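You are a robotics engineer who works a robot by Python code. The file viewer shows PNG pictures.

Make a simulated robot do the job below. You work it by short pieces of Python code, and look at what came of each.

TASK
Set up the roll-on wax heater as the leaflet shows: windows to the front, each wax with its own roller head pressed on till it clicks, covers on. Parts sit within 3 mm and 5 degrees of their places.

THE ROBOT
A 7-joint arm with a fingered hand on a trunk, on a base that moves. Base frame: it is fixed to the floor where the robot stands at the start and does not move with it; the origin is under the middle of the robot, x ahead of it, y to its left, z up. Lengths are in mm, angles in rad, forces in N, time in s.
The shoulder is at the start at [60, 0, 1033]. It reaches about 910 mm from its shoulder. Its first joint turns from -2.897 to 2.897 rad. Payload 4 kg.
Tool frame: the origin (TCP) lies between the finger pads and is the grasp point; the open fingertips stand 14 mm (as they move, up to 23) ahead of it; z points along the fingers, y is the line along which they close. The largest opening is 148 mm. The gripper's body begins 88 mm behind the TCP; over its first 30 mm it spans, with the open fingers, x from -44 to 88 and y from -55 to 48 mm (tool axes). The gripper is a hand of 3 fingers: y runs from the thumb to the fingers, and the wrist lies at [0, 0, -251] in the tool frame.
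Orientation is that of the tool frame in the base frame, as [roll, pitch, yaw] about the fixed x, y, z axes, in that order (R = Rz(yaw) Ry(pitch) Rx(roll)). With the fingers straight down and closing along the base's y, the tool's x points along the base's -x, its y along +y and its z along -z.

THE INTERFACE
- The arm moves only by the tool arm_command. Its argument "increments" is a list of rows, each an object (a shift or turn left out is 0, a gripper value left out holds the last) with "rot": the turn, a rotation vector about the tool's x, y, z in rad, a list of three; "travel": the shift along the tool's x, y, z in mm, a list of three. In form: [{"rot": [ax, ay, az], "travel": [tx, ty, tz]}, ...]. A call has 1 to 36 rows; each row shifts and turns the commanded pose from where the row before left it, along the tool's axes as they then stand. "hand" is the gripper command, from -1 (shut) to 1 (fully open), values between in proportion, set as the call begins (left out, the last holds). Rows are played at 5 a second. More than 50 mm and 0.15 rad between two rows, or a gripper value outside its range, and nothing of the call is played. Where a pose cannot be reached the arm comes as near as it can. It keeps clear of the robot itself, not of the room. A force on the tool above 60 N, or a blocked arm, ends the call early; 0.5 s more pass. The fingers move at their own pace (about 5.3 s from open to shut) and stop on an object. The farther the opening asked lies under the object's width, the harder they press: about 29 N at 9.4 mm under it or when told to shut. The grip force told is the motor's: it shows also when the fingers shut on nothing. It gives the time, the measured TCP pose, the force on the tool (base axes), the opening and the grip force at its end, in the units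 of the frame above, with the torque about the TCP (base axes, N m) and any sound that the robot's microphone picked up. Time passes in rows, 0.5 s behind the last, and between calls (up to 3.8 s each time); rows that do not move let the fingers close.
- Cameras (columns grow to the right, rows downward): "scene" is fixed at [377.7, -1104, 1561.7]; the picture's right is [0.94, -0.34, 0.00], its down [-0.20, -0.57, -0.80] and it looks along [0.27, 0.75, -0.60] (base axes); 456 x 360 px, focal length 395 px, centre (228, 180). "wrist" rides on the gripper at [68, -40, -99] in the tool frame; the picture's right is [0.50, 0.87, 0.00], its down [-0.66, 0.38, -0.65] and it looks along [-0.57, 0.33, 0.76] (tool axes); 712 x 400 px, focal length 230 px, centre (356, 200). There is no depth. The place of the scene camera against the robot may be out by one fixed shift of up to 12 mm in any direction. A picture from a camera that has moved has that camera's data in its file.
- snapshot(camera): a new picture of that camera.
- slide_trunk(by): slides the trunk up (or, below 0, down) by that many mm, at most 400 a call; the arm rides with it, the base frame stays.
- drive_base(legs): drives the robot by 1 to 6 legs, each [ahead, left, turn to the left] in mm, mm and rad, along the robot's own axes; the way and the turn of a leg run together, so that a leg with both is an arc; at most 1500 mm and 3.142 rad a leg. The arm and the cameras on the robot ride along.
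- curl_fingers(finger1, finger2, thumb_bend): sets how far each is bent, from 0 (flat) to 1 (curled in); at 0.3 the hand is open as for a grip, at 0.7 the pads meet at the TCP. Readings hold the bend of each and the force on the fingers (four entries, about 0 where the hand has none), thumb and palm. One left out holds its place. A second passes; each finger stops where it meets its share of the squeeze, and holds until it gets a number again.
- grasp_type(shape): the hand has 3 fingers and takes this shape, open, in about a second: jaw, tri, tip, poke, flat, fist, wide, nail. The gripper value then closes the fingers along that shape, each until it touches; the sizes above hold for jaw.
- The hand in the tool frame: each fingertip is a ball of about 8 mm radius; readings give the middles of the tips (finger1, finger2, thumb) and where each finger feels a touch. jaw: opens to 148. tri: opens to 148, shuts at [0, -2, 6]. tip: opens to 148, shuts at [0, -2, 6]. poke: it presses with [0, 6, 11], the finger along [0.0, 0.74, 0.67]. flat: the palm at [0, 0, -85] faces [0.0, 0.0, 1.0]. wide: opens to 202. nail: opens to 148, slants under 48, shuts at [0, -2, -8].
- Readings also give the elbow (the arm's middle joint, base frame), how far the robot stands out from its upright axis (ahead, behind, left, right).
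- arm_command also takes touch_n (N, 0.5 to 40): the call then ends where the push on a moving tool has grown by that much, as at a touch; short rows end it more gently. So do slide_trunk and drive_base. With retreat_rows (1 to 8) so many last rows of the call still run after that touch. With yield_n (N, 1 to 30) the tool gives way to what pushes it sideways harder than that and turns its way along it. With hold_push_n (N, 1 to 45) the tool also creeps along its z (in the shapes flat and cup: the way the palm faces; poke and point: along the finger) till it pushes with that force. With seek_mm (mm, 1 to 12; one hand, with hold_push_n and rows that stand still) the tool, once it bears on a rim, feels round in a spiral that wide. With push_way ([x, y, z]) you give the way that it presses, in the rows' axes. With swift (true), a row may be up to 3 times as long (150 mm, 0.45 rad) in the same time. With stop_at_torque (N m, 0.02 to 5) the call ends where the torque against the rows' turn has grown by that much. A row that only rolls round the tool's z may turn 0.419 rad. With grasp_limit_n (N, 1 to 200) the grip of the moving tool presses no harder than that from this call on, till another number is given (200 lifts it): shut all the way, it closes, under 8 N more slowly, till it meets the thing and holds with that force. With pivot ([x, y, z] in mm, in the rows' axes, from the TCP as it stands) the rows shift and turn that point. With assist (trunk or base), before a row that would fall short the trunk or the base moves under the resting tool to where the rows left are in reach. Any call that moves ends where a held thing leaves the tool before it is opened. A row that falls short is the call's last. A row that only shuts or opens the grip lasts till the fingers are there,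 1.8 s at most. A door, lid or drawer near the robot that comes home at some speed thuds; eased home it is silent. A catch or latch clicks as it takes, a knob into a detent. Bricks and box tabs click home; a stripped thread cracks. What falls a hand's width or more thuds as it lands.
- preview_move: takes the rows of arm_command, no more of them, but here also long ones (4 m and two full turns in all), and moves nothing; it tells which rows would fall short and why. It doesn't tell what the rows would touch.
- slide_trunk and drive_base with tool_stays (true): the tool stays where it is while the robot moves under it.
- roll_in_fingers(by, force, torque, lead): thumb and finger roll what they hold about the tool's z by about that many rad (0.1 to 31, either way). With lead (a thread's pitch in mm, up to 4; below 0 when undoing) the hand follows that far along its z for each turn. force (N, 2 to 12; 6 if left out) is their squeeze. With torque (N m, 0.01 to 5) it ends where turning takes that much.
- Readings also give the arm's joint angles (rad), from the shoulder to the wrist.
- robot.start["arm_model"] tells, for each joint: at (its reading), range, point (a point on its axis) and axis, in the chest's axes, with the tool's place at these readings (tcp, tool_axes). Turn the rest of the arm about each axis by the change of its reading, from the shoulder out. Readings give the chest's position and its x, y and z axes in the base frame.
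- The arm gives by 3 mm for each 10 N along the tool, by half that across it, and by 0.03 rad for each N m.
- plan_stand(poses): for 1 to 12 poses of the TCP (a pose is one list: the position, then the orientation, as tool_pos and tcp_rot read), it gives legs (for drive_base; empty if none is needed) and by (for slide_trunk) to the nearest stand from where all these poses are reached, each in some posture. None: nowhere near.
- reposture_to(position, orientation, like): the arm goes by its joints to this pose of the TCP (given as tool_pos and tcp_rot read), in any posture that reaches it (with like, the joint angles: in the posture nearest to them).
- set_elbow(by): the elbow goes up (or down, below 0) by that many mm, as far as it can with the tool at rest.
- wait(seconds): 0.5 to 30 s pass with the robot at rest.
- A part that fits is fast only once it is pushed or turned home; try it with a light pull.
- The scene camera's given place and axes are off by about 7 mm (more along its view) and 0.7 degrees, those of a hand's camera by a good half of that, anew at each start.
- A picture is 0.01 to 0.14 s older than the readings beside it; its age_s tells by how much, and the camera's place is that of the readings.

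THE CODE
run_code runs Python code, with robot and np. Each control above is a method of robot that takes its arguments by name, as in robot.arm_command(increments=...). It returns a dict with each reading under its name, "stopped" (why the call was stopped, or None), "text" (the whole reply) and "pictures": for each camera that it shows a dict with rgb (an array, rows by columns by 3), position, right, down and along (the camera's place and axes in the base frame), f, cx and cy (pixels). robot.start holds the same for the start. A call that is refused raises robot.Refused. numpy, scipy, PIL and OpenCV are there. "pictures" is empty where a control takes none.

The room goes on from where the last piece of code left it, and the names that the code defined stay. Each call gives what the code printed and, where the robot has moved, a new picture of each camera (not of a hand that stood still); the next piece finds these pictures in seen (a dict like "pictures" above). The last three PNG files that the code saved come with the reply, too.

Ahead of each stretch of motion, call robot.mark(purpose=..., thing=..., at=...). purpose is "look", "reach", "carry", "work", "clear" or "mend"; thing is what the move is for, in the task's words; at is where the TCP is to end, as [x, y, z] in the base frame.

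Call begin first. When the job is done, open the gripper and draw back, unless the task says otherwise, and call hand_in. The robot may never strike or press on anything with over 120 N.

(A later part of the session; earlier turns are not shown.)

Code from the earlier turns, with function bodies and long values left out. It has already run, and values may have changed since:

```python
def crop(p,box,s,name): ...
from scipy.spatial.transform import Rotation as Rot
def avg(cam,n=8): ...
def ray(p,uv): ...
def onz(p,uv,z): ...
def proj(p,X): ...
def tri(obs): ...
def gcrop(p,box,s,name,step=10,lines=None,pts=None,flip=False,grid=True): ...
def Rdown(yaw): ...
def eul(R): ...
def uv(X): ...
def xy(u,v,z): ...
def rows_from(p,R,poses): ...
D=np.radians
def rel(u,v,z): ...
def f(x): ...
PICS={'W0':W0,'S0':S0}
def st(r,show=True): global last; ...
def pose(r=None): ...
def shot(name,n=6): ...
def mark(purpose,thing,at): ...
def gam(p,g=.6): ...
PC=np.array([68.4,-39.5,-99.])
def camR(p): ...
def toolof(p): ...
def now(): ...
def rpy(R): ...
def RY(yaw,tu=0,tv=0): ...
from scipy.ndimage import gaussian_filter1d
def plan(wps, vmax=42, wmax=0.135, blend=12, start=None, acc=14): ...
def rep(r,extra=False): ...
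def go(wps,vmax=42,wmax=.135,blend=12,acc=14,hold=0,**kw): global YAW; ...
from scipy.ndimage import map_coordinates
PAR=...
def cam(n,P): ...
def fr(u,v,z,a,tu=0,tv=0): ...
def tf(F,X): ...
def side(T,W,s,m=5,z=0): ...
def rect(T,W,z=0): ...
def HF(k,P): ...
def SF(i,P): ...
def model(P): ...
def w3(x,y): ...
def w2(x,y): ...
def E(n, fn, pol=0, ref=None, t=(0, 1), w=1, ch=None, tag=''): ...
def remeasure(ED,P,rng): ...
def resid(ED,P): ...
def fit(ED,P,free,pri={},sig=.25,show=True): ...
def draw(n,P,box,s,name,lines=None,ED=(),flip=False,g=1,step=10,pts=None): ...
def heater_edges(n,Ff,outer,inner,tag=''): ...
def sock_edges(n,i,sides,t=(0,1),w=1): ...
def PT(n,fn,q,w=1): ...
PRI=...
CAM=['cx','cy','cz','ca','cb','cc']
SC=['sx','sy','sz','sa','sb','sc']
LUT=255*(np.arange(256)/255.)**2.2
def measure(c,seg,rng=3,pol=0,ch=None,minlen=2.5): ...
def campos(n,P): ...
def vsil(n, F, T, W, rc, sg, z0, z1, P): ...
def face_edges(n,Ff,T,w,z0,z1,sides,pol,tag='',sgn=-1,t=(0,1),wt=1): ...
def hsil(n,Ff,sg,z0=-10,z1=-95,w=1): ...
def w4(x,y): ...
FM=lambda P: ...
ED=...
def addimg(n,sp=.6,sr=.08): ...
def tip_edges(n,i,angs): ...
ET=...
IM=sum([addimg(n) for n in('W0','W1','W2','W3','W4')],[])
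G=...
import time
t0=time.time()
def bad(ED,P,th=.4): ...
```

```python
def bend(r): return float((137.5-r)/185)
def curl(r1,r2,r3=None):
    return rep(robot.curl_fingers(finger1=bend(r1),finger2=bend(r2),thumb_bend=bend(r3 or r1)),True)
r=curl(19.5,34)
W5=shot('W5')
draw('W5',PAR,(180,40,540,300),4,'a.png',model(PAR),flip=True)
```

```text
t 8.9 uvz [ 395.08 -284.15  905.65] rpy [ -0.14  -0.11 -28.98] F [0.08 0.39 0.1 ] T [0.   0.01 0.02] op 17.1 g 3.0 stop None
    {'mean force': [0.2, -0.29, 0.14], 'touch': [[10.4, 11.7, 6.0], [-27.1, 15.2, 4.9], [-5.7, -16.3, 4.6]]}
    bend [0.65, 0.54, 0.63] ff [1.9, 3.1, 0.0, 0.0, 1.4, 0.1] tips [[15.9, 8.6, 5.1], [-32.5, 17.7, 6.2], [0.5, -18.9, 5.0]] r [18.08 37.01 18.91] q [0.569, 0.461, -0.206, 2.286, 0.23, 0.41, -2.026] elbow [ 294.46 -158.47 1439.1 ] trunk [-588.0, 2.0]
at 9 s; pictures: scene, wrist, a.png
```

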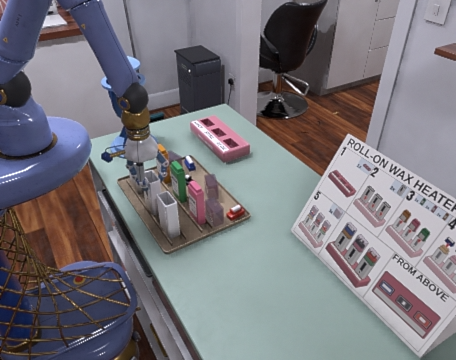

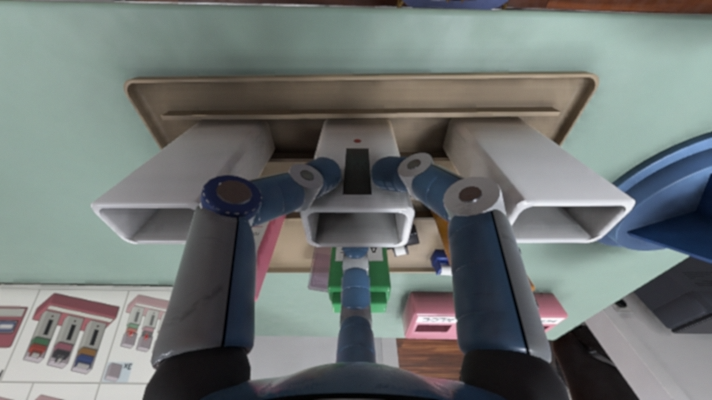

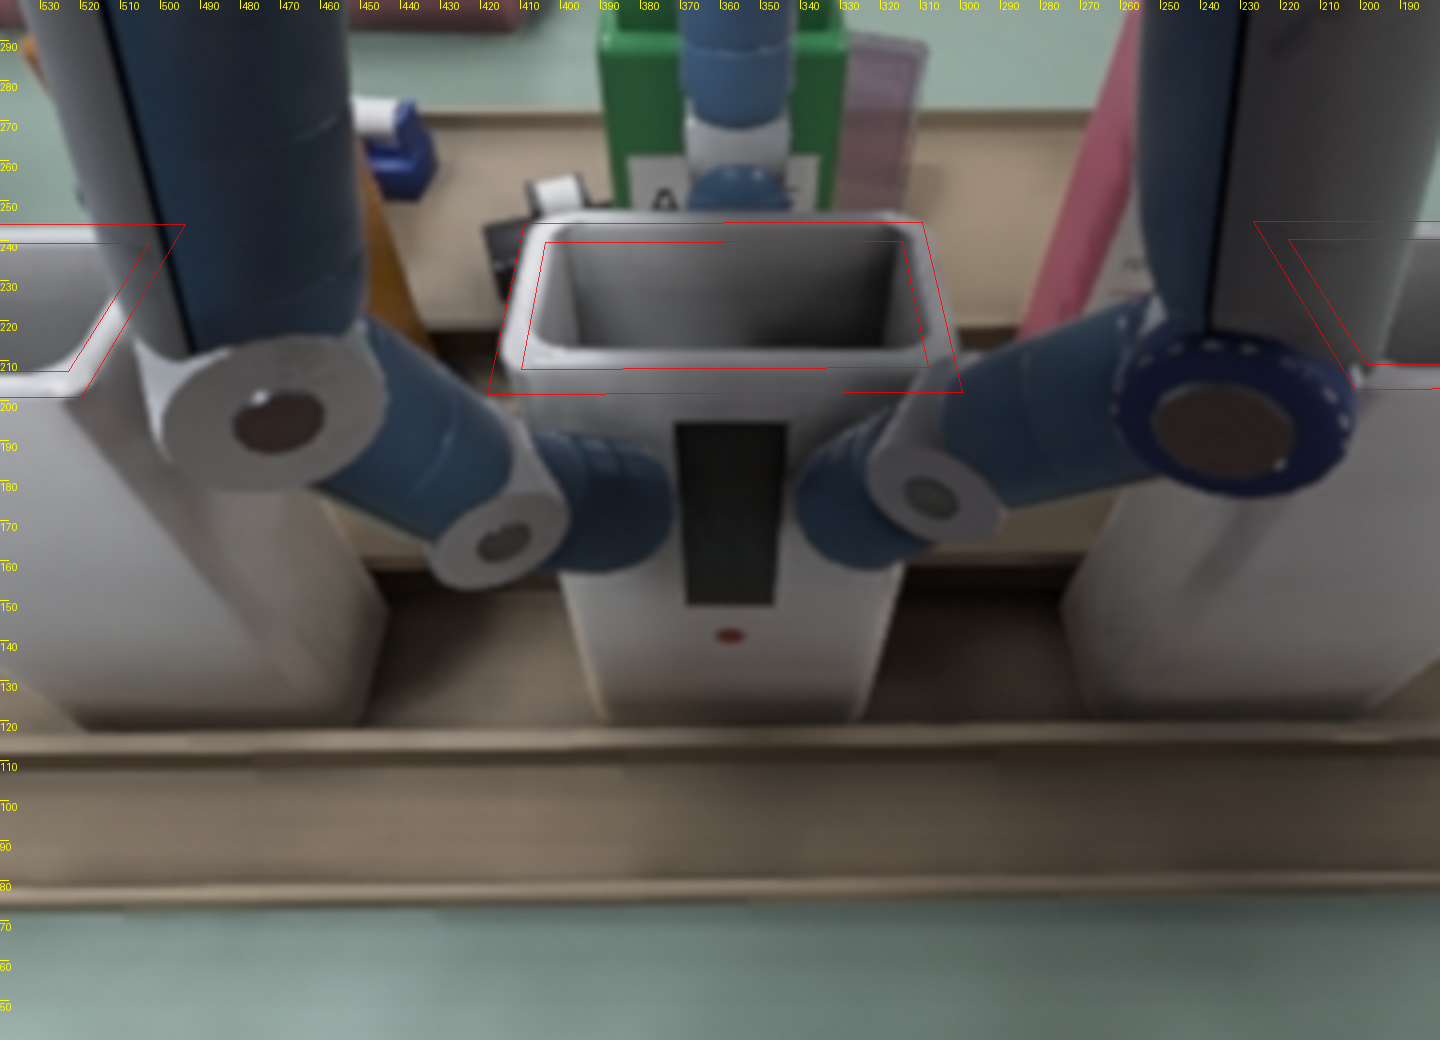

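```python
r=rep(robot.curl_fingers(finger2=bend(20)),True)
W6=shot('W6')
draw('W6',PAR,(180,40,540,300),4,'a.png',model(PAR),flip=True)
```

```text
t 10.2 uvz [ 395.83 -285.21  907.66] rpy [ -0.06  -0.33 -28.98] F [-0.31  1.49  3.3 ] T [ 0.05 -0.08  0.05] op 24.7 g 5.1 stop None
    {'mean force': [0.37, 0.02, 2.34], 'touch': [[14.6, 16.3, 6.5], [-25.6, 14.8, 8.7], [-6.1, -18.3, 6.4]]}
    bend [0.61, 0.55, 0.63] ff [3.6, 5.0, 0.0, 0.1, 1.6, 0.1] tips [[20.5, 12.9, 7.0], [-30.6, 17.8, 8.6], [1.2, -20.3, 6.3]] r [24.22 35.4  20.34] q [0.572, 0.456, -0.202, 2.286, 0.232, 0.414, -2.03] elbow [ 293.2  -155.57 1441.5 ] trunk [-588.0, 2.0]
at 10 s; pictures: scene, wrist, a.png
```

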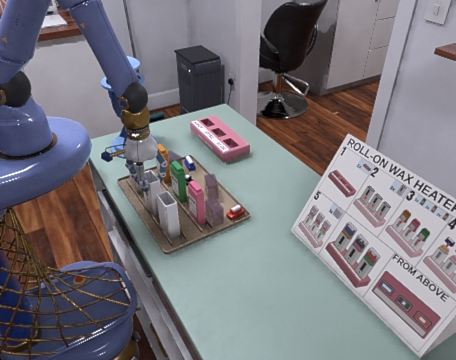

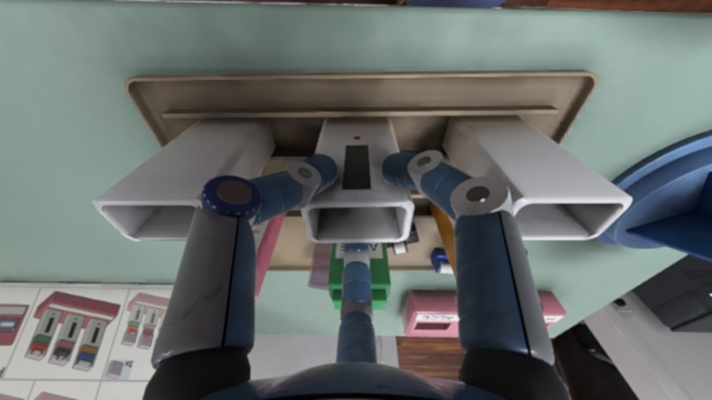

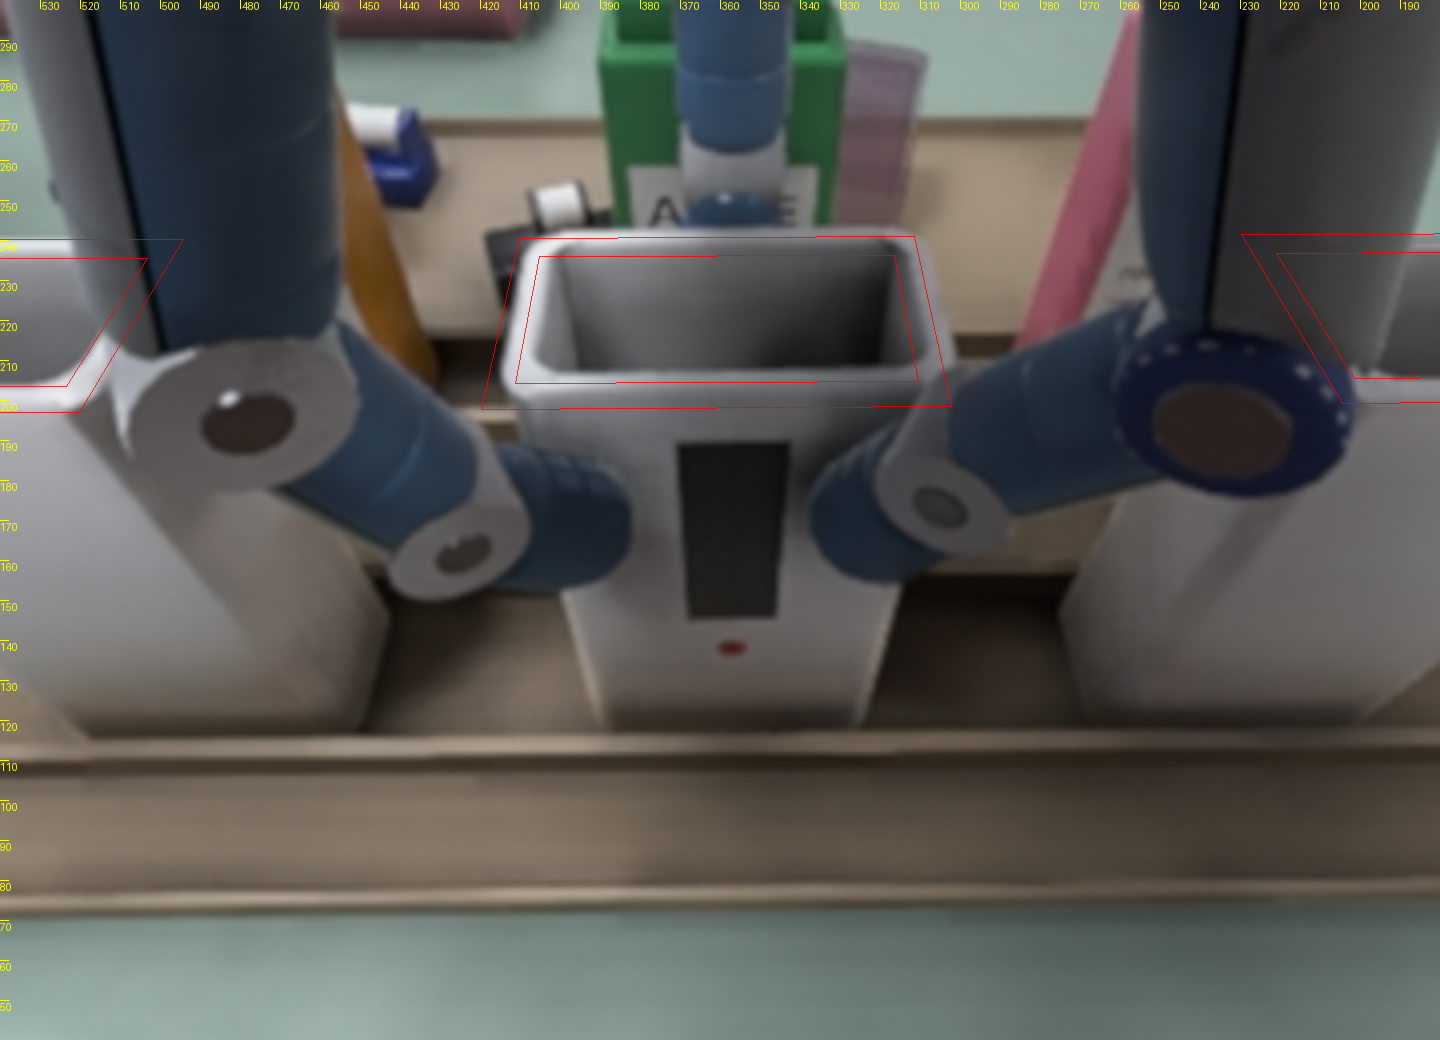

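```python
mark('carry','middle heater',xy(741,-58,960))
r=go([(395.6,-284.5,1060,-29),(580,-170,1060,-29.2),(741,-58,1010,-29.43),(741,-58,960,-29.43)],vmax=38,acc=8,blend=14)
W7=shot('W7')
draw('W7',PAR,(180,40,540,300),4,'a.png',model(PAR),flip=True)
```

```text
t 14.9 uvz [741.12 -55.74 955.25] rpy [ -0.19   0.69 -29.38] F [ 0.43  0.12 -1.9 ] T [0.   0.   0.04] op 16.7 g 5.3 stop None
    {'touch': [[10.7, 11.5, 6.4], [-26.7, 15.8, 8.7], [-5.7, -15.8, 6.0]], "joints allow a turn about the tool's z of": [4.538, -2.269]}
    bend [0.65, 0.54, 0.63] ff [3.5, 5.4, 0.0, 0.0, 1.9, 0.1] tips [[14.6, 9.2, 5.3], [-31.7, 17.8, 9.3], [0.0, -18.6, 6.5]] r [17.26 36.36 18.6 ] q [-0.035, 0.946, -0.087, 1.1, 0.075, 1.108, -1.103] elbow [ 437.97  -45.5  1321.1 ] trunk [-588.0, 2.0]
at 15 s; pictures: scene, wrist, a.png
```

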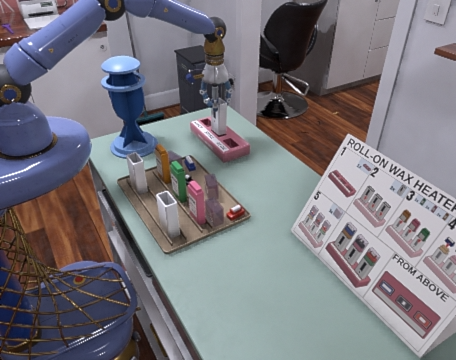

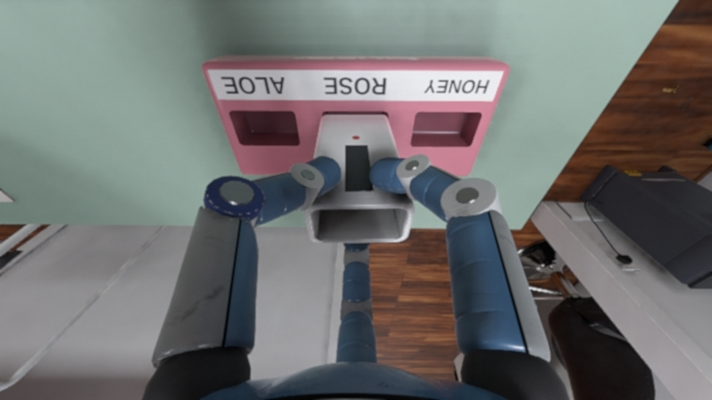

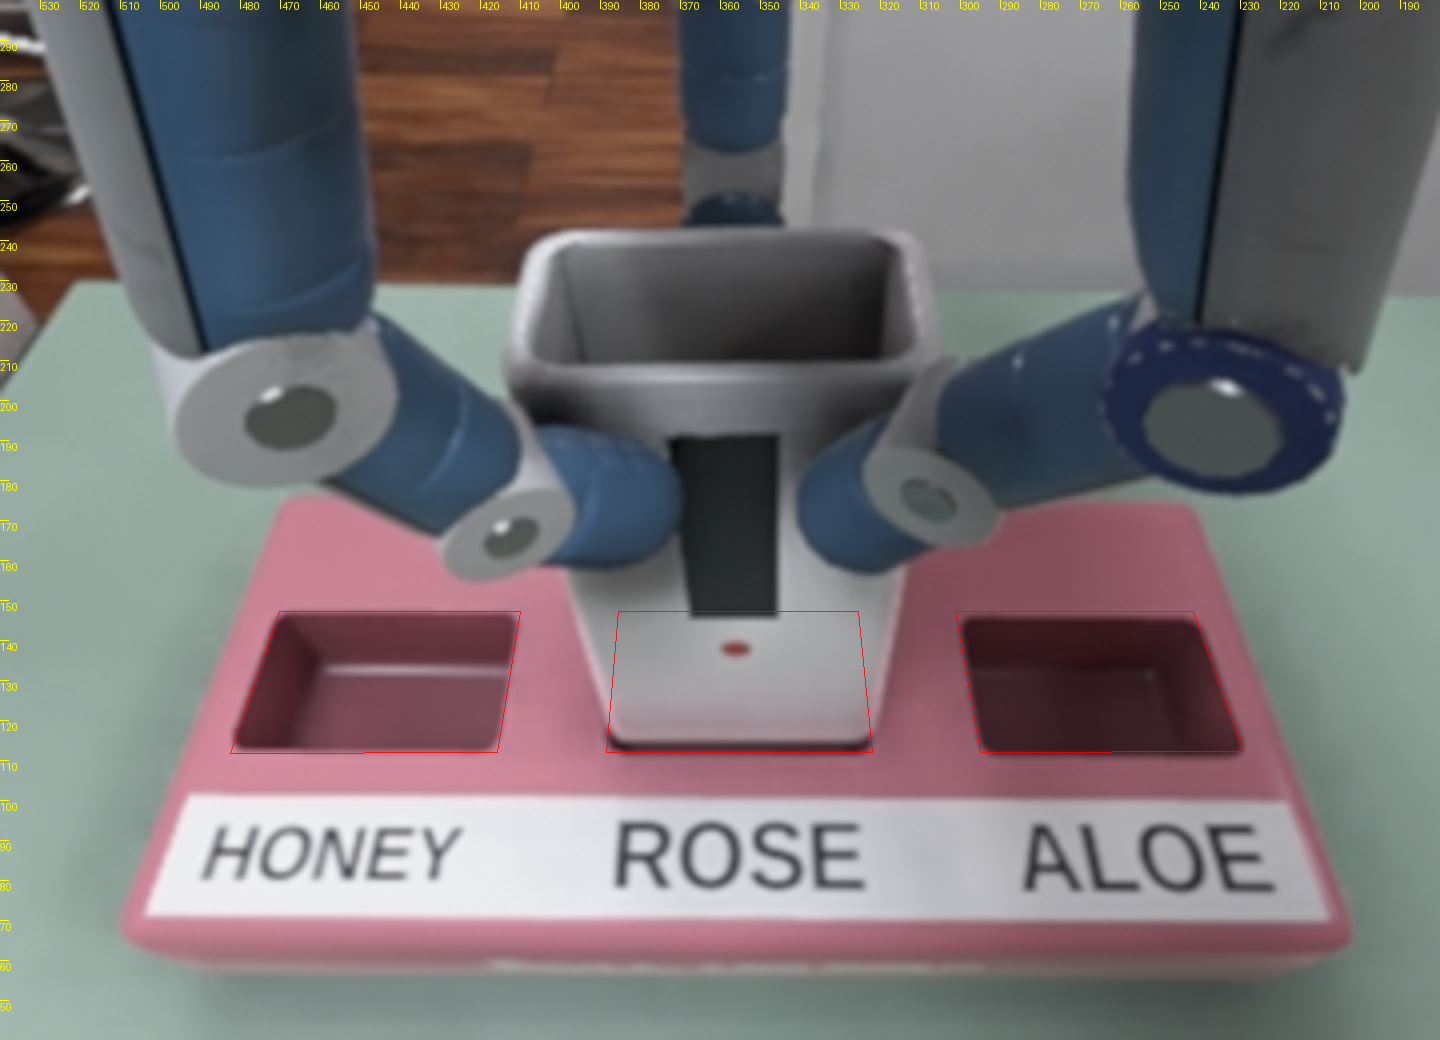

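```python
ED+=sock_edges('W7',1,'FBLR')+sock_edges('W7',-1,'FBLR')+sock_edges('W7',0,'F')
IM+=addimg('W7')
for rng in (2,1.2):
    remeasure(ED+ET,PAR,rng);fit(ED+ET,PAR,CAM+SC+G+IM,PRI,show=rng<2)
OK6=['ou','ov','oz','oa','otu','otv']
OF=lambda P:fr(*[P[k] for k in OK6])
def held_heater(n,P,win=True,init=None):
    p,R=toolof(PICS[n]);e=rpy(R);X=p+R@(init if init is not None else np.array([-.866*14,7,-10]))
    P.update(ou=X[0],ov=X[1],oz=X[2],oa=(e[2]+30+90)%180-90,otu=e[0],otv=e[1])
    ed=heater_edges(n,OF,'BLR','F')+face_edges(n,OF,'hT','wW','w0','w1','TB',-1,'win')+face_edges(n,OF,'hT','wW','w0','w1','LR',-1,'win',t=(.45,1))+hsil(n,OF,(1,-1),-62,-100)
    ed+=[E(n,lambda P:tf(OF(P),side(P['hT'],P['hW'],'F',8,-P['hH'])),1,lambda P:OF(P)[0],tag='bot')]
    return ed
PAR['hH']=110
eh=held_heater('W7',PAR)
for rng in (3,2,1.2):
    remeasure(eh,PAR,rng);fit(eh,PAR,OK6+['hH'],PRI,show=rng<2)
bad(eh,PAR,.3)
print('foot',tf(OF(PAR),[0,0,-PAR['hH']]),'socket',SF(0,PAR)[0])
c=cam('W7',PAR)
for z in (820,815,810): print(z,onz(c,w4(420,664),z))
draw('W7',PAR,(270,90,440,260),7,'a.png',[e['fn'](PAR) for e in eh]+model(PAR),eh,flip=True)
```

```text
n 463 med 0.08 rms 0.19 cx=0.67±0.24 cy=-0.99±0.39 cz=-0.14±0.92 ca=-0.02±0.07 cb=-0.40±0.07 cc=-0.02±0.08 sx=-5.46±3.43 sy=-6.31±2.77 sz=6.59±3.97 sa=-0.02±0.13 sb=-0.55±0.15 sc=-0.25±0.15 hW=59.63±0.15 hT=34.01±0.18 hz=917.51±1.00 hWi=52.40±0.15 hTi=25.33±0.14 Lu=405.41±0.63 Lv=-172.63±0.48 La=1.48±0.33 Mu=408.39±0.60 Mv=-282.49±0.35 Ma=1.49±0.19 Ru=411.58±0.63 Rv=-392.21±0.42 Ra=1.66±0.30 Bu=752.63±0.90 Bv=-57.53±0.67 Ba=0.25±0.13 Bz=844.20±1.11 pitch=85.05±0.28 sW=60.78±0.25 sT=34.78±0.19 wW=15.82±0.12 w0=9.00±0.24 w1=59.19±0.37 hr=5.75±0.30 tr=8.22±0.20 W0_x=-0.55±0.46 W0_y=-0.22±0.44 W0_z=-0.17±0.44 W0_a=0.01±0.06 W0_b=0.03±0.06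 W0_c=-0.05±0.06 W1_x=-0.20±0.46 W1_y=-0.25±0.47 W1_z=-0.35±0.50 W1_a=0.00±0.06 W1_b=0.01±0.06 W1_c=-0.05±0.06 W2_x=0.18±0.41 W2_y=0.17±0.43 W2_z=-0.23±0.47 W2_a=0.02±0.06 W2_b=-0.00±0.06 W2_c=0.02±0.05 W3_x=0.52±0.33 W3_y=0.24±0.32 W3_z=0.74±0.34 W3_a=-0.01±0.05 W3_b=-0.01±0.05 W3_c=-0.03±0.05 W4_x=-0.01±0.35 W4_y=0.00±0.33 W4_z=0.17±0.38 W4_a=-0.04±0.05 W4_b=-0.02±0.07 W4_c=0.04±0.05 W7_x=0.06±0.56 W7_y=0.01±0.55 W7_z=-0.17±0.52 W7_a=0.00±0.07 W7_b=0.00±0.08 W7_c=0.03±0.08
n 39 med 0.05 rms 0.15 ou=757.65±0.19 ov=-53.82±0.09 oz=963.54±0.20 oa=-0.23±0.28 otu=-2.23±0.12 otv=2.94±0.16 hH=110.66±0.67
[]
foot [751.97 -58.13 853.11] socket [752.63 -57.53 844.2 ]
820 [766.8   27.77 820.  ]
815 [769.02  29.55 815.  ]
810 [771.24  31.33 810.  ]
at 15 s; pictures: a.png
```

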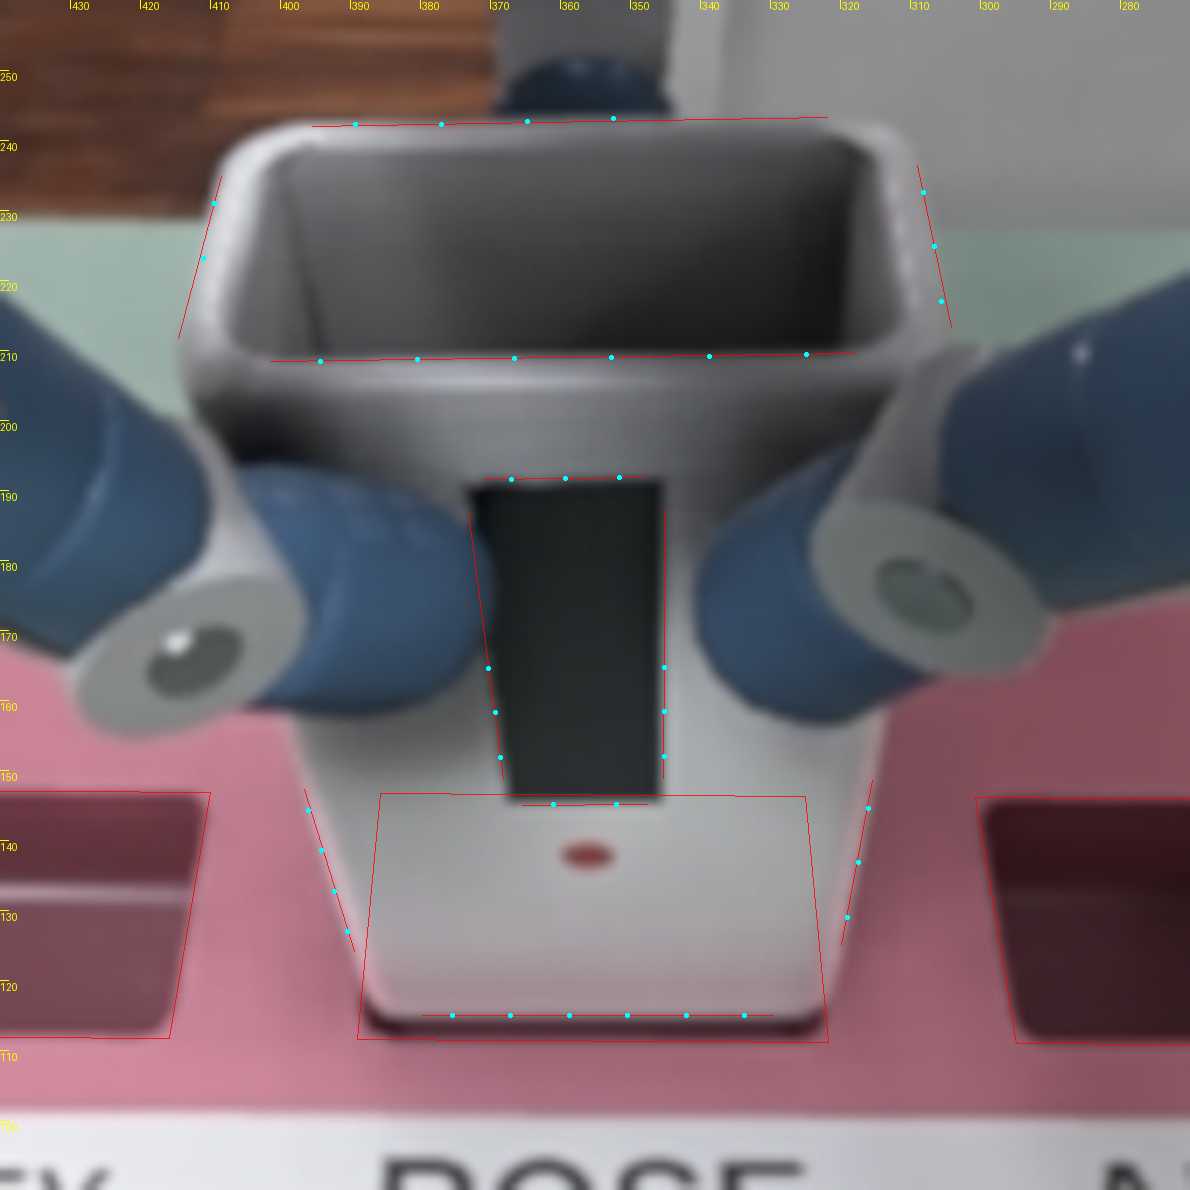

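```python
def toolimg(n,P):
    p,R=toolof(PICS[n])
    if n+'_x' in P:
        o=p+R@PC+np.array([P[n+'_x'],P[n+'_y'],P[n+'_z']]);R=Rot.from_rotvec(D([P[n+'_a'],P[n+'_b'],P[n+'_c']])).as_matrix()@R;p=o-R@PC
    return p,R
def rows_obj(n,Fnow,Ftgt,k=3,then=()):
    p,R=toolimg(n,PAR);w=Rot.from_matrix(Ftgt[1]@Fnow[1].T).as_rotvec();ps=[]
    for i in range(1,k+1):
        s=i/k;dR=Rot.from_rotvec(w*s).as_matrix();ps.append((Fnow[0]+s*(Ftgt[0]-Fnow[0])+dR@(p-Fnow[0]),dR@R))
    for d in then: ps.append((ps[-1][0]+np.array(d,float),ps[-1][1]))
    return rows_from(p,R,ps)
def shift(ds,**kw):
    p,R=now();return rep(robot.arm_command(increments=[{'travel':[float(x) for x in R.T@np.array(d,float)]} for d in ds],**kw),True)
def locimg(n,ed,sp=.6,sr=.08):
    ks=addimg(n,sp,sr)
    for rng in (2.5,1.2):
        remeasure(ed,PAR,rng);fit(ed,PAR,ks,PRI,show=rng<2)
    return ks
def fitheld(ed,free=OK6,rngs=(4,2.5,1.2),pri=None):
    for rng in rngs:
        remeasure(ed,PAR,rng);fit(ed,PAR,free,pri or PRI,sig=max(.25,rng/5),show=rng==rngs[-1])
    bad(ed,PAR,.4)
def foot(H): F=OF(PAR);return tf(F,[0,0,-H]),F[1]
def up(F,dz,du=0,dv=0): return F[0]+np.array([du,dv,dz]),F[1]
def keep(n):
    global INH
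    p,R=toolimg(n,PAR);F=OF(PAR);INH=(R.T@(F[0]-p),R.T@F[1])
def setobj(F):
    z=F[1][:,2];ax=np.cross([0,0,1],z);an=np.arcsin(np.linalg.norm(ax));w=ax/(np.linalg.norm(ax)+1e-12)*an
    M=Rot.from_rotvec(w).as_matrix().T@F[1]
    PAR.update(zip(OK6,map(float,list(F[0])+list(np.degrees([np.arctan2(M[1,0],M[0,0]),w[0],w[1]])))))
def predict(n):
    p,R=toolimg(n,PAR);setobj((p+R@INH[0],R@INH[1]))
keep('W7')
mark('carry','middle heater',xy(738,-58,914))
r=rep(robot.arm_command(increments=rows_obj('W7',foot(PAR['hH']),up(SF(0,PAR),2.5),3)),True)
shot('W8');e8=sock_edges('W8',1,'FBLR')+sock_edges('W8',-1,'FBLR');IM+=locimg('W8',e8);ED+=e8
eh=held_heater('W8',PAR);predict('W8');print('pred',foot(PAR['hH'])[0]);fitheld(eh,rngs=(2,1.2))
print('foot',foot(PAR['hH'])[0],'socket',SF(0,PAR)[0])
draw('W8',PAR,(270,90,440,260),7,'a.png',[],eh,flip=True)
```

```text
t 15.7 uvz [735.98 -61.53 949.27] rpy [  2.19  -2.51 -29.17] F [ 0.2   0.47 -1.4 ] T [0.01 0.02 0.  ] op 16.7 g 5.7 stop None
    {'touch': [[10.2, 12.5, 5.7], [-27.2, 15.8, 9.3], [-5.8, -15.2, 5.9]], "joints allow a turn about the tool's z of": [4.538, -2.269]}
    bend [0.65, 0.54, 0.63] ff [3.5, 5.3, 0.0, 0.0, 1.9, 0.1] tips [[14.6, 9.2, 5.3], [-31.7, 17.8, 9.3], [0.0, -18.6, 6.5]] r [17.26 36.36 18.6 ] q [0.002, 0.894, -0.059, 1.227, 0.103, 0.983, -1.152] elbow [ 429.17  -57.92 1336.4 ] trunk [-588.0, 2.0]
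n 40 med 0.04 rms 0.07 W8_x=-0.08±0.27 W8_y=0.93±0.30 W8_z=-0.88±0.22 W8_a=0.01±0.06 W8_b=0.04±0.07 W8_c=0.14±0.05
pred [752.25 -58.54 847.12]
n 37 med 0.07 rms 0.11 ou=751.60±0.24 ov=-58.86±0.14 oz=958.05±0.23 oa=0.03±0.30 otu=-0.03±0.14 otv=-0.34±0.12
[]
foot [752.26 -58.91 847.39] socket [752.63 -57.53 844.2 ]
at 16 s; pictures: scene, wrist, a.png
```

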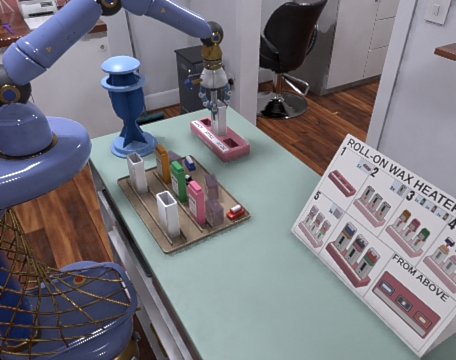

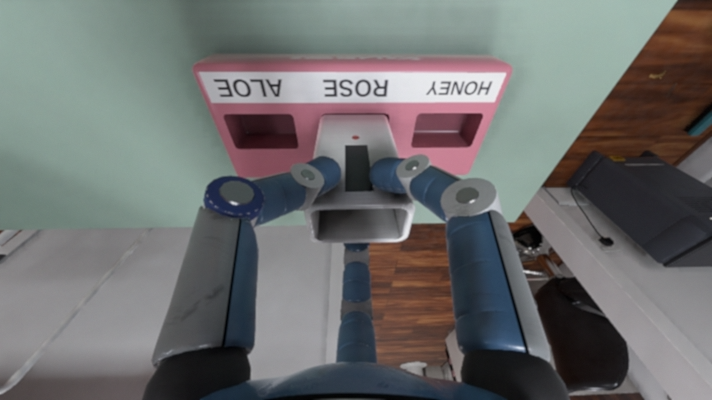

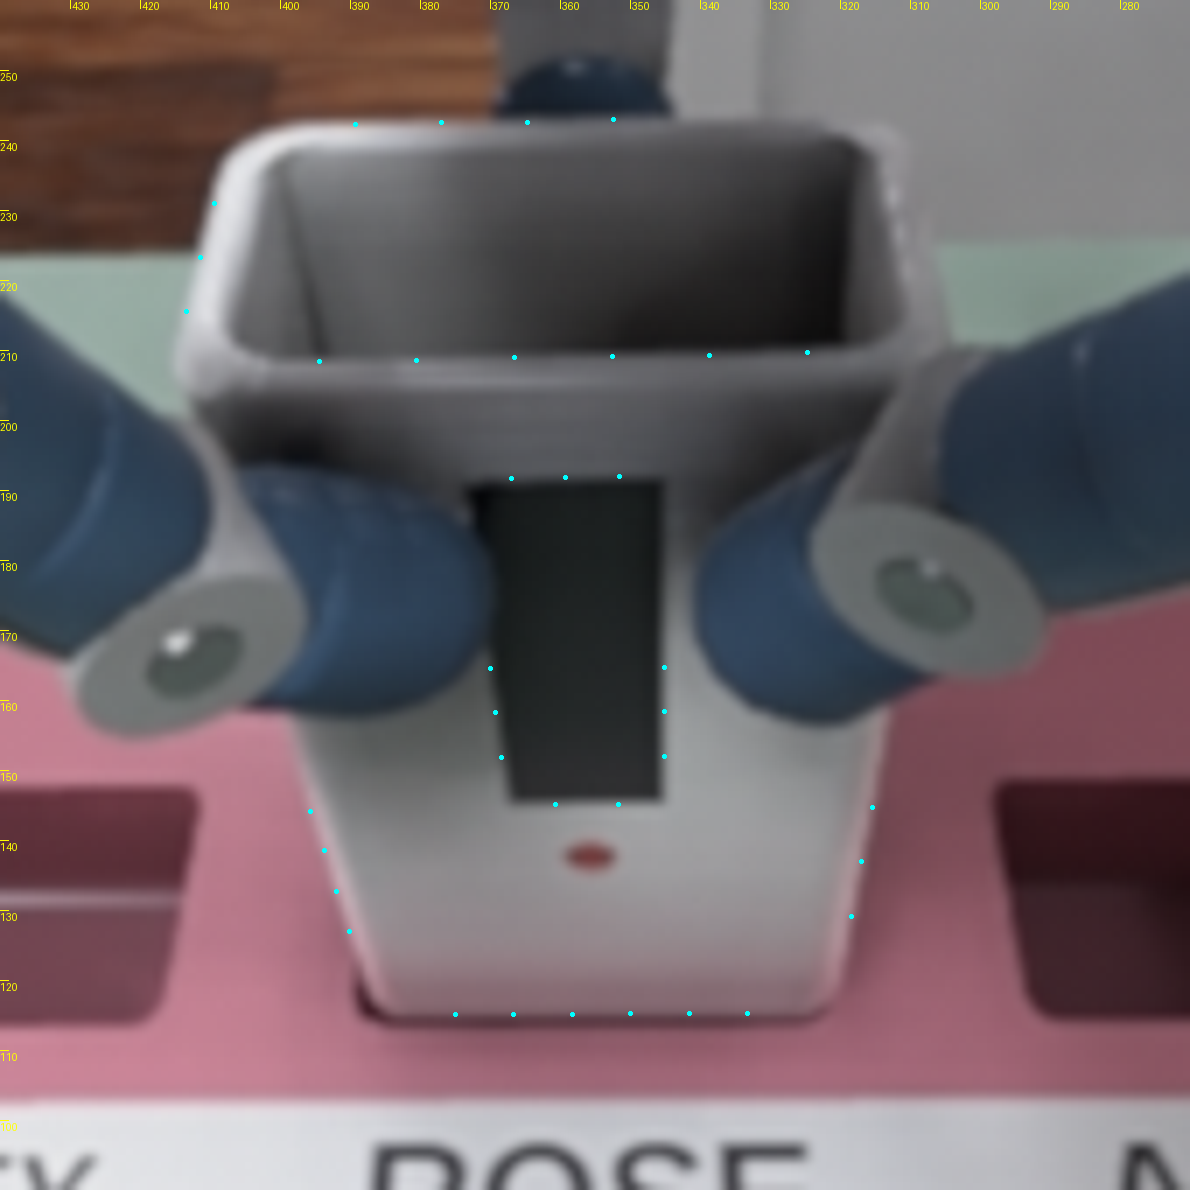

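```python
keep('W8')
r=rep(robot.arm_command(increments=rows_obj('W8',foot(PAR['hH']),up(SF(0,PAR),2),1,[(0,0,-2)]*3+[(0,0,-4)]*6+[(0,0,-2)]*4),touch_n=3.5),True)
shot('W9');e9=sock_edges('W9',1,'FLR')+sock_edges('W9',-1,'FLR');locimg('W9',e9)
eh=held_heater('W9',PAR)[:-1];predict('W9');print('pred',foot(PAR['hH'])[0]);fitheld(eh,rngs=(3,2,1.2))
print('foot',foot(PAR['hH'])[0],'socket',SF(0,PAR)[0])
draw('W9',PAR,(270,90,440,260),6,'a.png',[],eh,flip=True)
```

```text
t 18.6 uvz [737.71 -60.03 918.42] rpy [  2.27  -2.18 -28.74] F [0.16 0.78 0.6 ] T [ 0.01 -0.   -0.09] op 30.8 g 2.9 stop stopped in row 12: the force on the tool changed by as much as was asked; the commanded pose now lies on the row's line, as far along as the tool got
    {'touch': [None, [-24.8, 14.4, 8.7], [-5.5, -21.9, 6.8]], "joints allow a turn about the tool's z of": [4.538, -2.269], 'stopped in row 12': "the force on the tool changed by as much as was asked; the commanded pose now lies on the row's line, as far along as the tool got"}
    bend [0.59, 0.55, 0.61] ff [0.0, 3.1, 0.1, 0.0, 2.1, 0.1] tips [[24.3, 12.3, 6.0], [-30.3, 16.5, 9.5], [-0.7, -25.6, 6.6]] r [27.24 34.5  25.61] q [0.005, 0.948, -0.051, 1.218, 0.103, 0.942, -1.157] elbow [ 440.02  -57.23 1319.  ] trunk [-588.0, 2.0]
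n 27 med 0.04 rms 0.05 W9_x=-0.42±0.24 W9_y=1.27±0.27 W9_z=0.44±0.19 W9_a=0.10±0.06 W9_b=0.01±0.07 W9_c=0.02±0.05
pred [753.2  -56.73 817.83]
n 23 med 0.12 rms 0.33 ou=755.67±0.67 ov=-56.21±0.11 oz=926.08±0.26 oa=1.78±0.44 otu=-0.90±0.15 otv=3.43±0.69
[]
foot [749.04 -57.94 815.63] socket [752.63 -57.53 844.2 ]
at 19 s; pictures: scene, wrist, a.png
```

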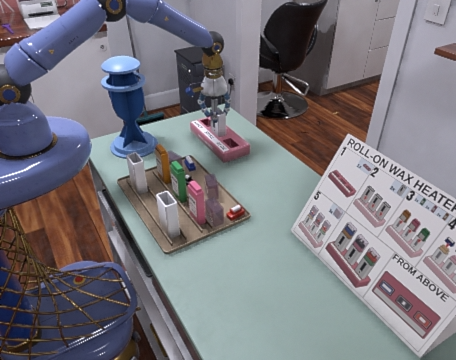

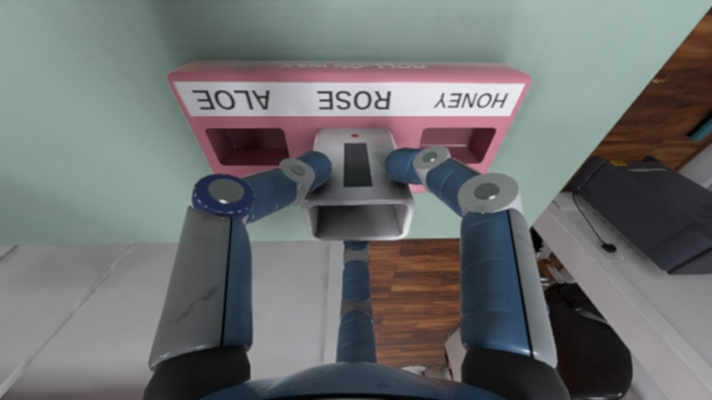

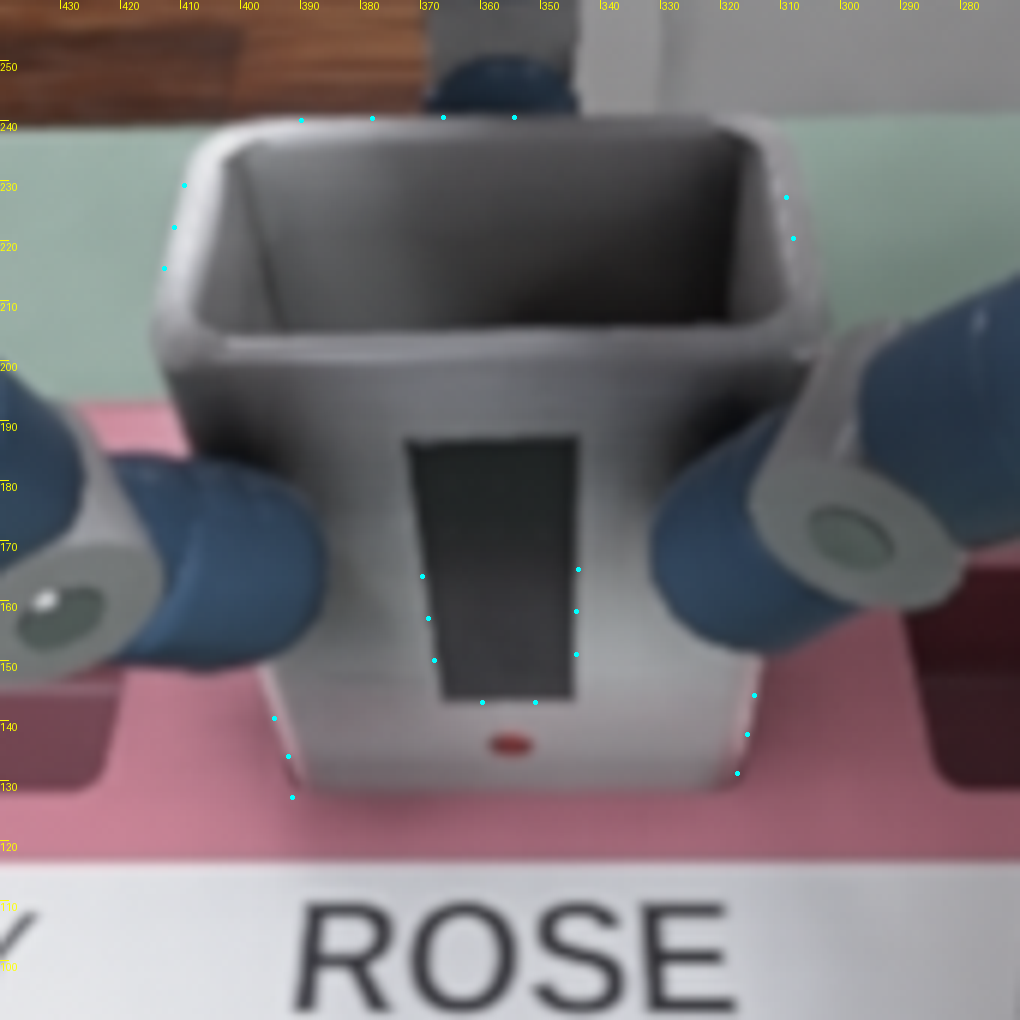

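```python
def seated_edges(n,Ff,z1=-76): return heater_edges(n,Ff,'BLR','F')+face_edges(n,Ff,'hT','wW','w0','w1','TBLR',-1,'win')+hsil(n,Ff,(1,-1),-60,z1)
eh=seated_edges('W9',OF);PAR.update(ou=752.6,ov=-57,oz=925.5,oa=.5,otu=0,otv=0);fitheld(eh,rngs=(3,2,1.2))
print('foot',foot(PAR['hH'])[0])
draw('W7',PAR,(395,95,500,160),10,'a.png',[tf(SF(1,PAR),rect(PAR['sT'],PAR['sW'],z)) for z in(0,-30)],flip=True,g=.6)
draw('W7',PAR,(215,95,320,160),10,'b.png',[tf(SF(-1,PAR),rect(PAR['sT'],PAR['sW'],z)) for z in(0,-30)],flip=True,g=.5)
```

```text
n 34 med 0.08 rms 0.1 ou=749.76±0.23 ov=-57.62±0.13 oz=928.85±0.23 oa=0.65±0.33 otu=0.18±0.18 otv=-1.59±0.17
[]
foot [752.82 -57.27 818.23]
at 19 s; pictures: a.png, b.png
```

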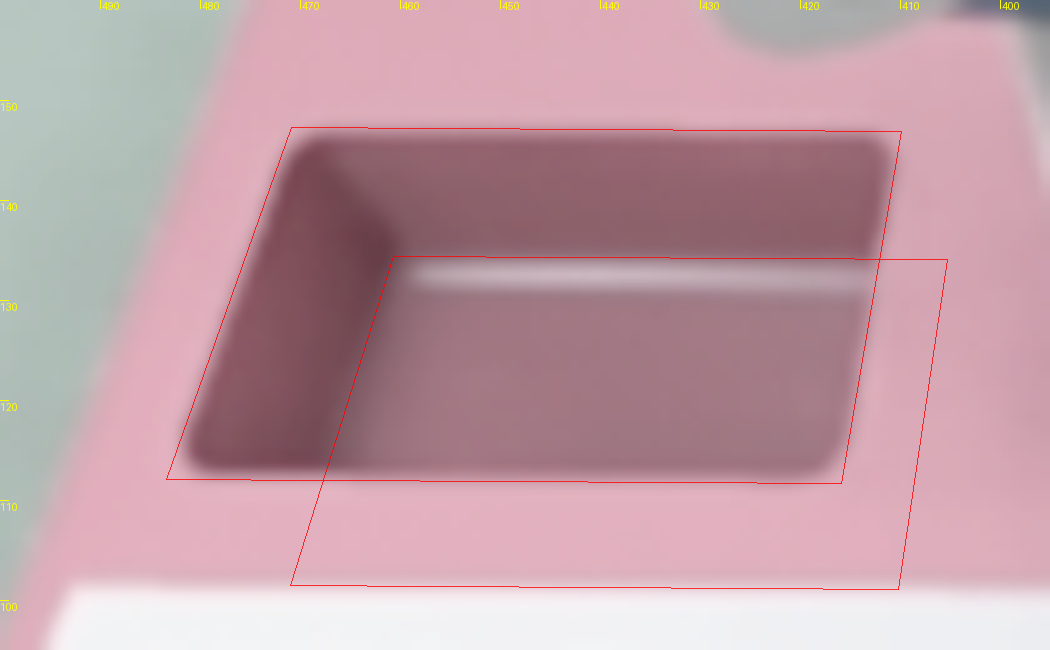

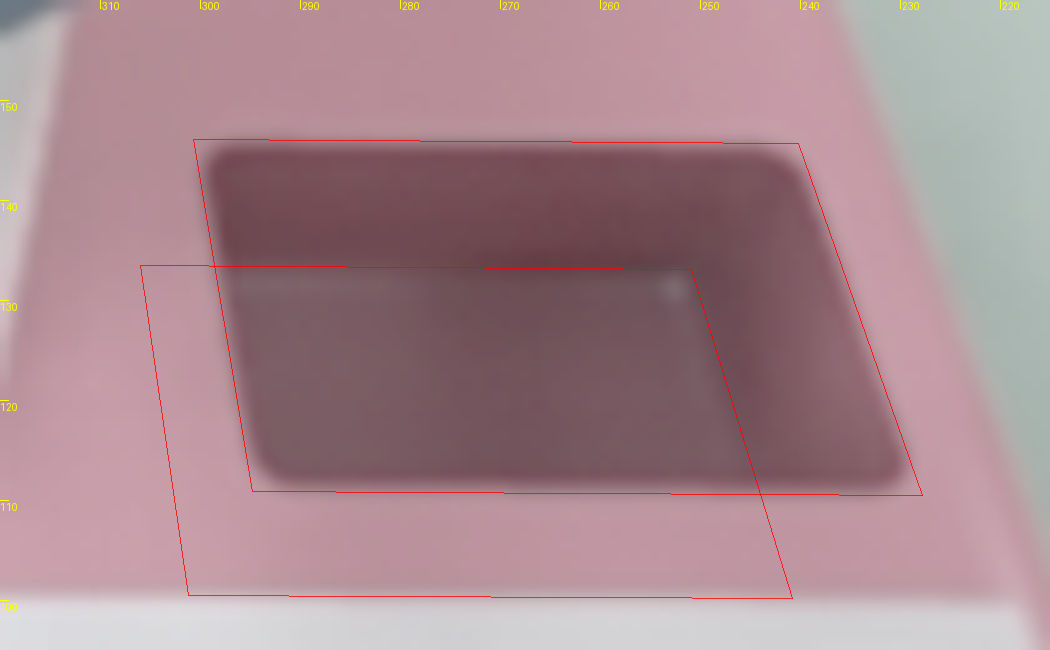

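```python
r=shift([(2,0,-.5),(0,0,-1.5),(0,0,-1.5),(0,0,-1.5),(0,0,-1.5)],touch_n=4)
def chk_seat(n,i,sk,z=927):
    shot(n);e=sum([sock_edges(n,j,s) for j,s in sk],[]);locimg(n,e,.7,.09)
    eh=seated_edges(n,OF);X=SF(i,PAR)[0];PAR.update(ou=X[0],ov=X[1],oz=z,oa=.3,otu=0,otv=0);fitheld(eh,rngs=(5,3,2,1.2))
    print('foot',foot(PAR['hH'])[0]);draw(n,PAR,(270,90,440,260),5,'a.png',[],eh,flip=True)
chk_seat('W10',0,[(1,'FLR'),(-1,'FLR')])
```

```text
t 20.1 uvz [740.5  -59.72 918.15] rpy [  2.27  -2.2  -28.86] F [-0.29  0.06  1.  ] T [-0.01  0.   -0.07] op 25.3 g 4.2 stop stopped in row 5: the force on the tool changed by as much as was asked; the commanded pose now lies on the row's line, as far along as the tool got
    {'touch': [[15.0, 15.7, 7.5], [-23.8, 15.6, 8.5], [-4.6, -19.5, 7.6]], "joints allow a turn about the tool's z of": [4.538, -2.269], 'stopped in row 5': "the force on the tool changed by as much as was asked; the commanded pose now lies on the row's line, as far along as the tool got"}
    bend [0.61, 0.55, 0.63] ff [0.6, 3.9, 0.0, 0.0, 3.4, 0.1] tips [[21.3, 11.0, 7.3], [-29.8, 18.0, 9.0], [-0.7, -23.3, 7.3]] r [23.97 34.81 23.31] q [0.007, 0.955, -0.051, 1.206, 0.103, 0.948, -1.157] elbow [ 441.11  -57.86 1318.5 ] trunk [-588.0, 2.0]
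n 29 med 0.04 rms 0.11 W10_x=-1.24±0.26 W10_y=0.41±0.30 W10_z=-0.11±0.20 W10_a=-0.00±0.07 W10_b=0.06±0.08 W10_c=0.12±0.06
n 34 med 0.04 rms 0.07 ou=752.05±0.22 ov=-57.26±0.13 oz=928.70±0.23 oa=0.93±0.32 otu=0.00±0.17 otv=-0.13±0.16
[]
foot [752.3  -57.25 818.04]
at 20 s; pictures: scene, wrist, a.png
```

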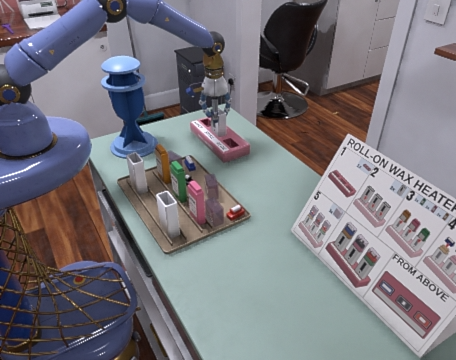

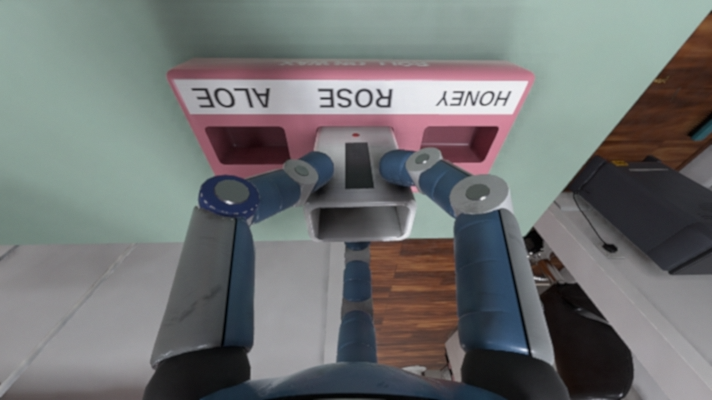

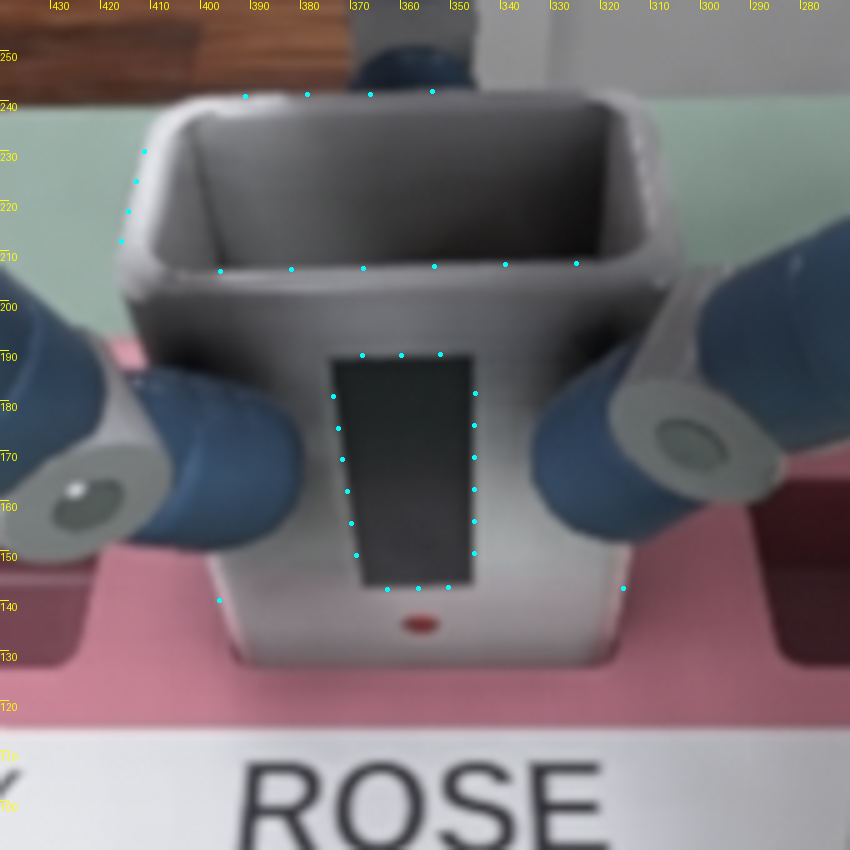

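```python
mark('clear','middle heater',xy(740,-60,975))
r=curl(42,46)
mark('reach','left heater',xy(419.7,-172.3,906))
r=go([(740,-60,975,-35),(419.7,-172.3,985,-200),(419.7,-172.3,950,-208.5),(419.7,-172.3,935,-208.5)],vmax=42,wmax=.145,blend=10)
shot('W11')
draw('W11',PAR,(100,40,612,330),2.8,'a.png',model(PAR),flip=True,step=20)
```

```text
t 21.1 uvz [740.45 -59.62 918.13] rpy [  2.3   -2.19 -28.75] F [0.25 0.25 0.2 ] T [-0.01 -0.01  0.02] op 60.2 g 0.1 stop None
    {'mean force': [-0.14, -0.18, -0.23]}
    bend [0.51, 0.49, 0.51] ff [0.0, 0.0, 0.0, 0.0, 0.1, 0.0] tips [[36.6, 22.4, 6.0], [-39.6, 24.4, 5.4], [0.0, -43.3, 5.6]] r [42.91 46.51 43.3 ] q [0.007, 0.955, -0.049, 1.206, 0.101, 0.948, -1.159] elbow [ 441.11  -57.86 1318.5 ] trunk [-588.0, 2.0]
t 26.7 uvz [ 418.68 -172.67  935.64] rpy [  0.15   0.25 151.46] F [ 0.88 -0.18 -0.5 ] T [0.01 0.02 0.  ] op 60.0 g 0.1 stop None
    {"joints allow a turn about the tool's z of": [2.443, -5.76]}
    bend [0.51, 0.49, 0.51] ff [0.0, 0.0, 0.0, 0.1, 0.0, 0.0] tips [[36.6, 22.4, 6.0], [-39.6, 24.4, 5.4], [-0.1, -42.7, 5.7]] r [42.91 46.51 42.7 ] q [-0.305, 0.398, -0.796, 2.421, 0.593, 0.517, 1.091] elbow [ 298.77  -33.29 1454.2 ] trunk [-588.0, 2.0]
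at 27 s; pictures: scene, wrist, a.png
```

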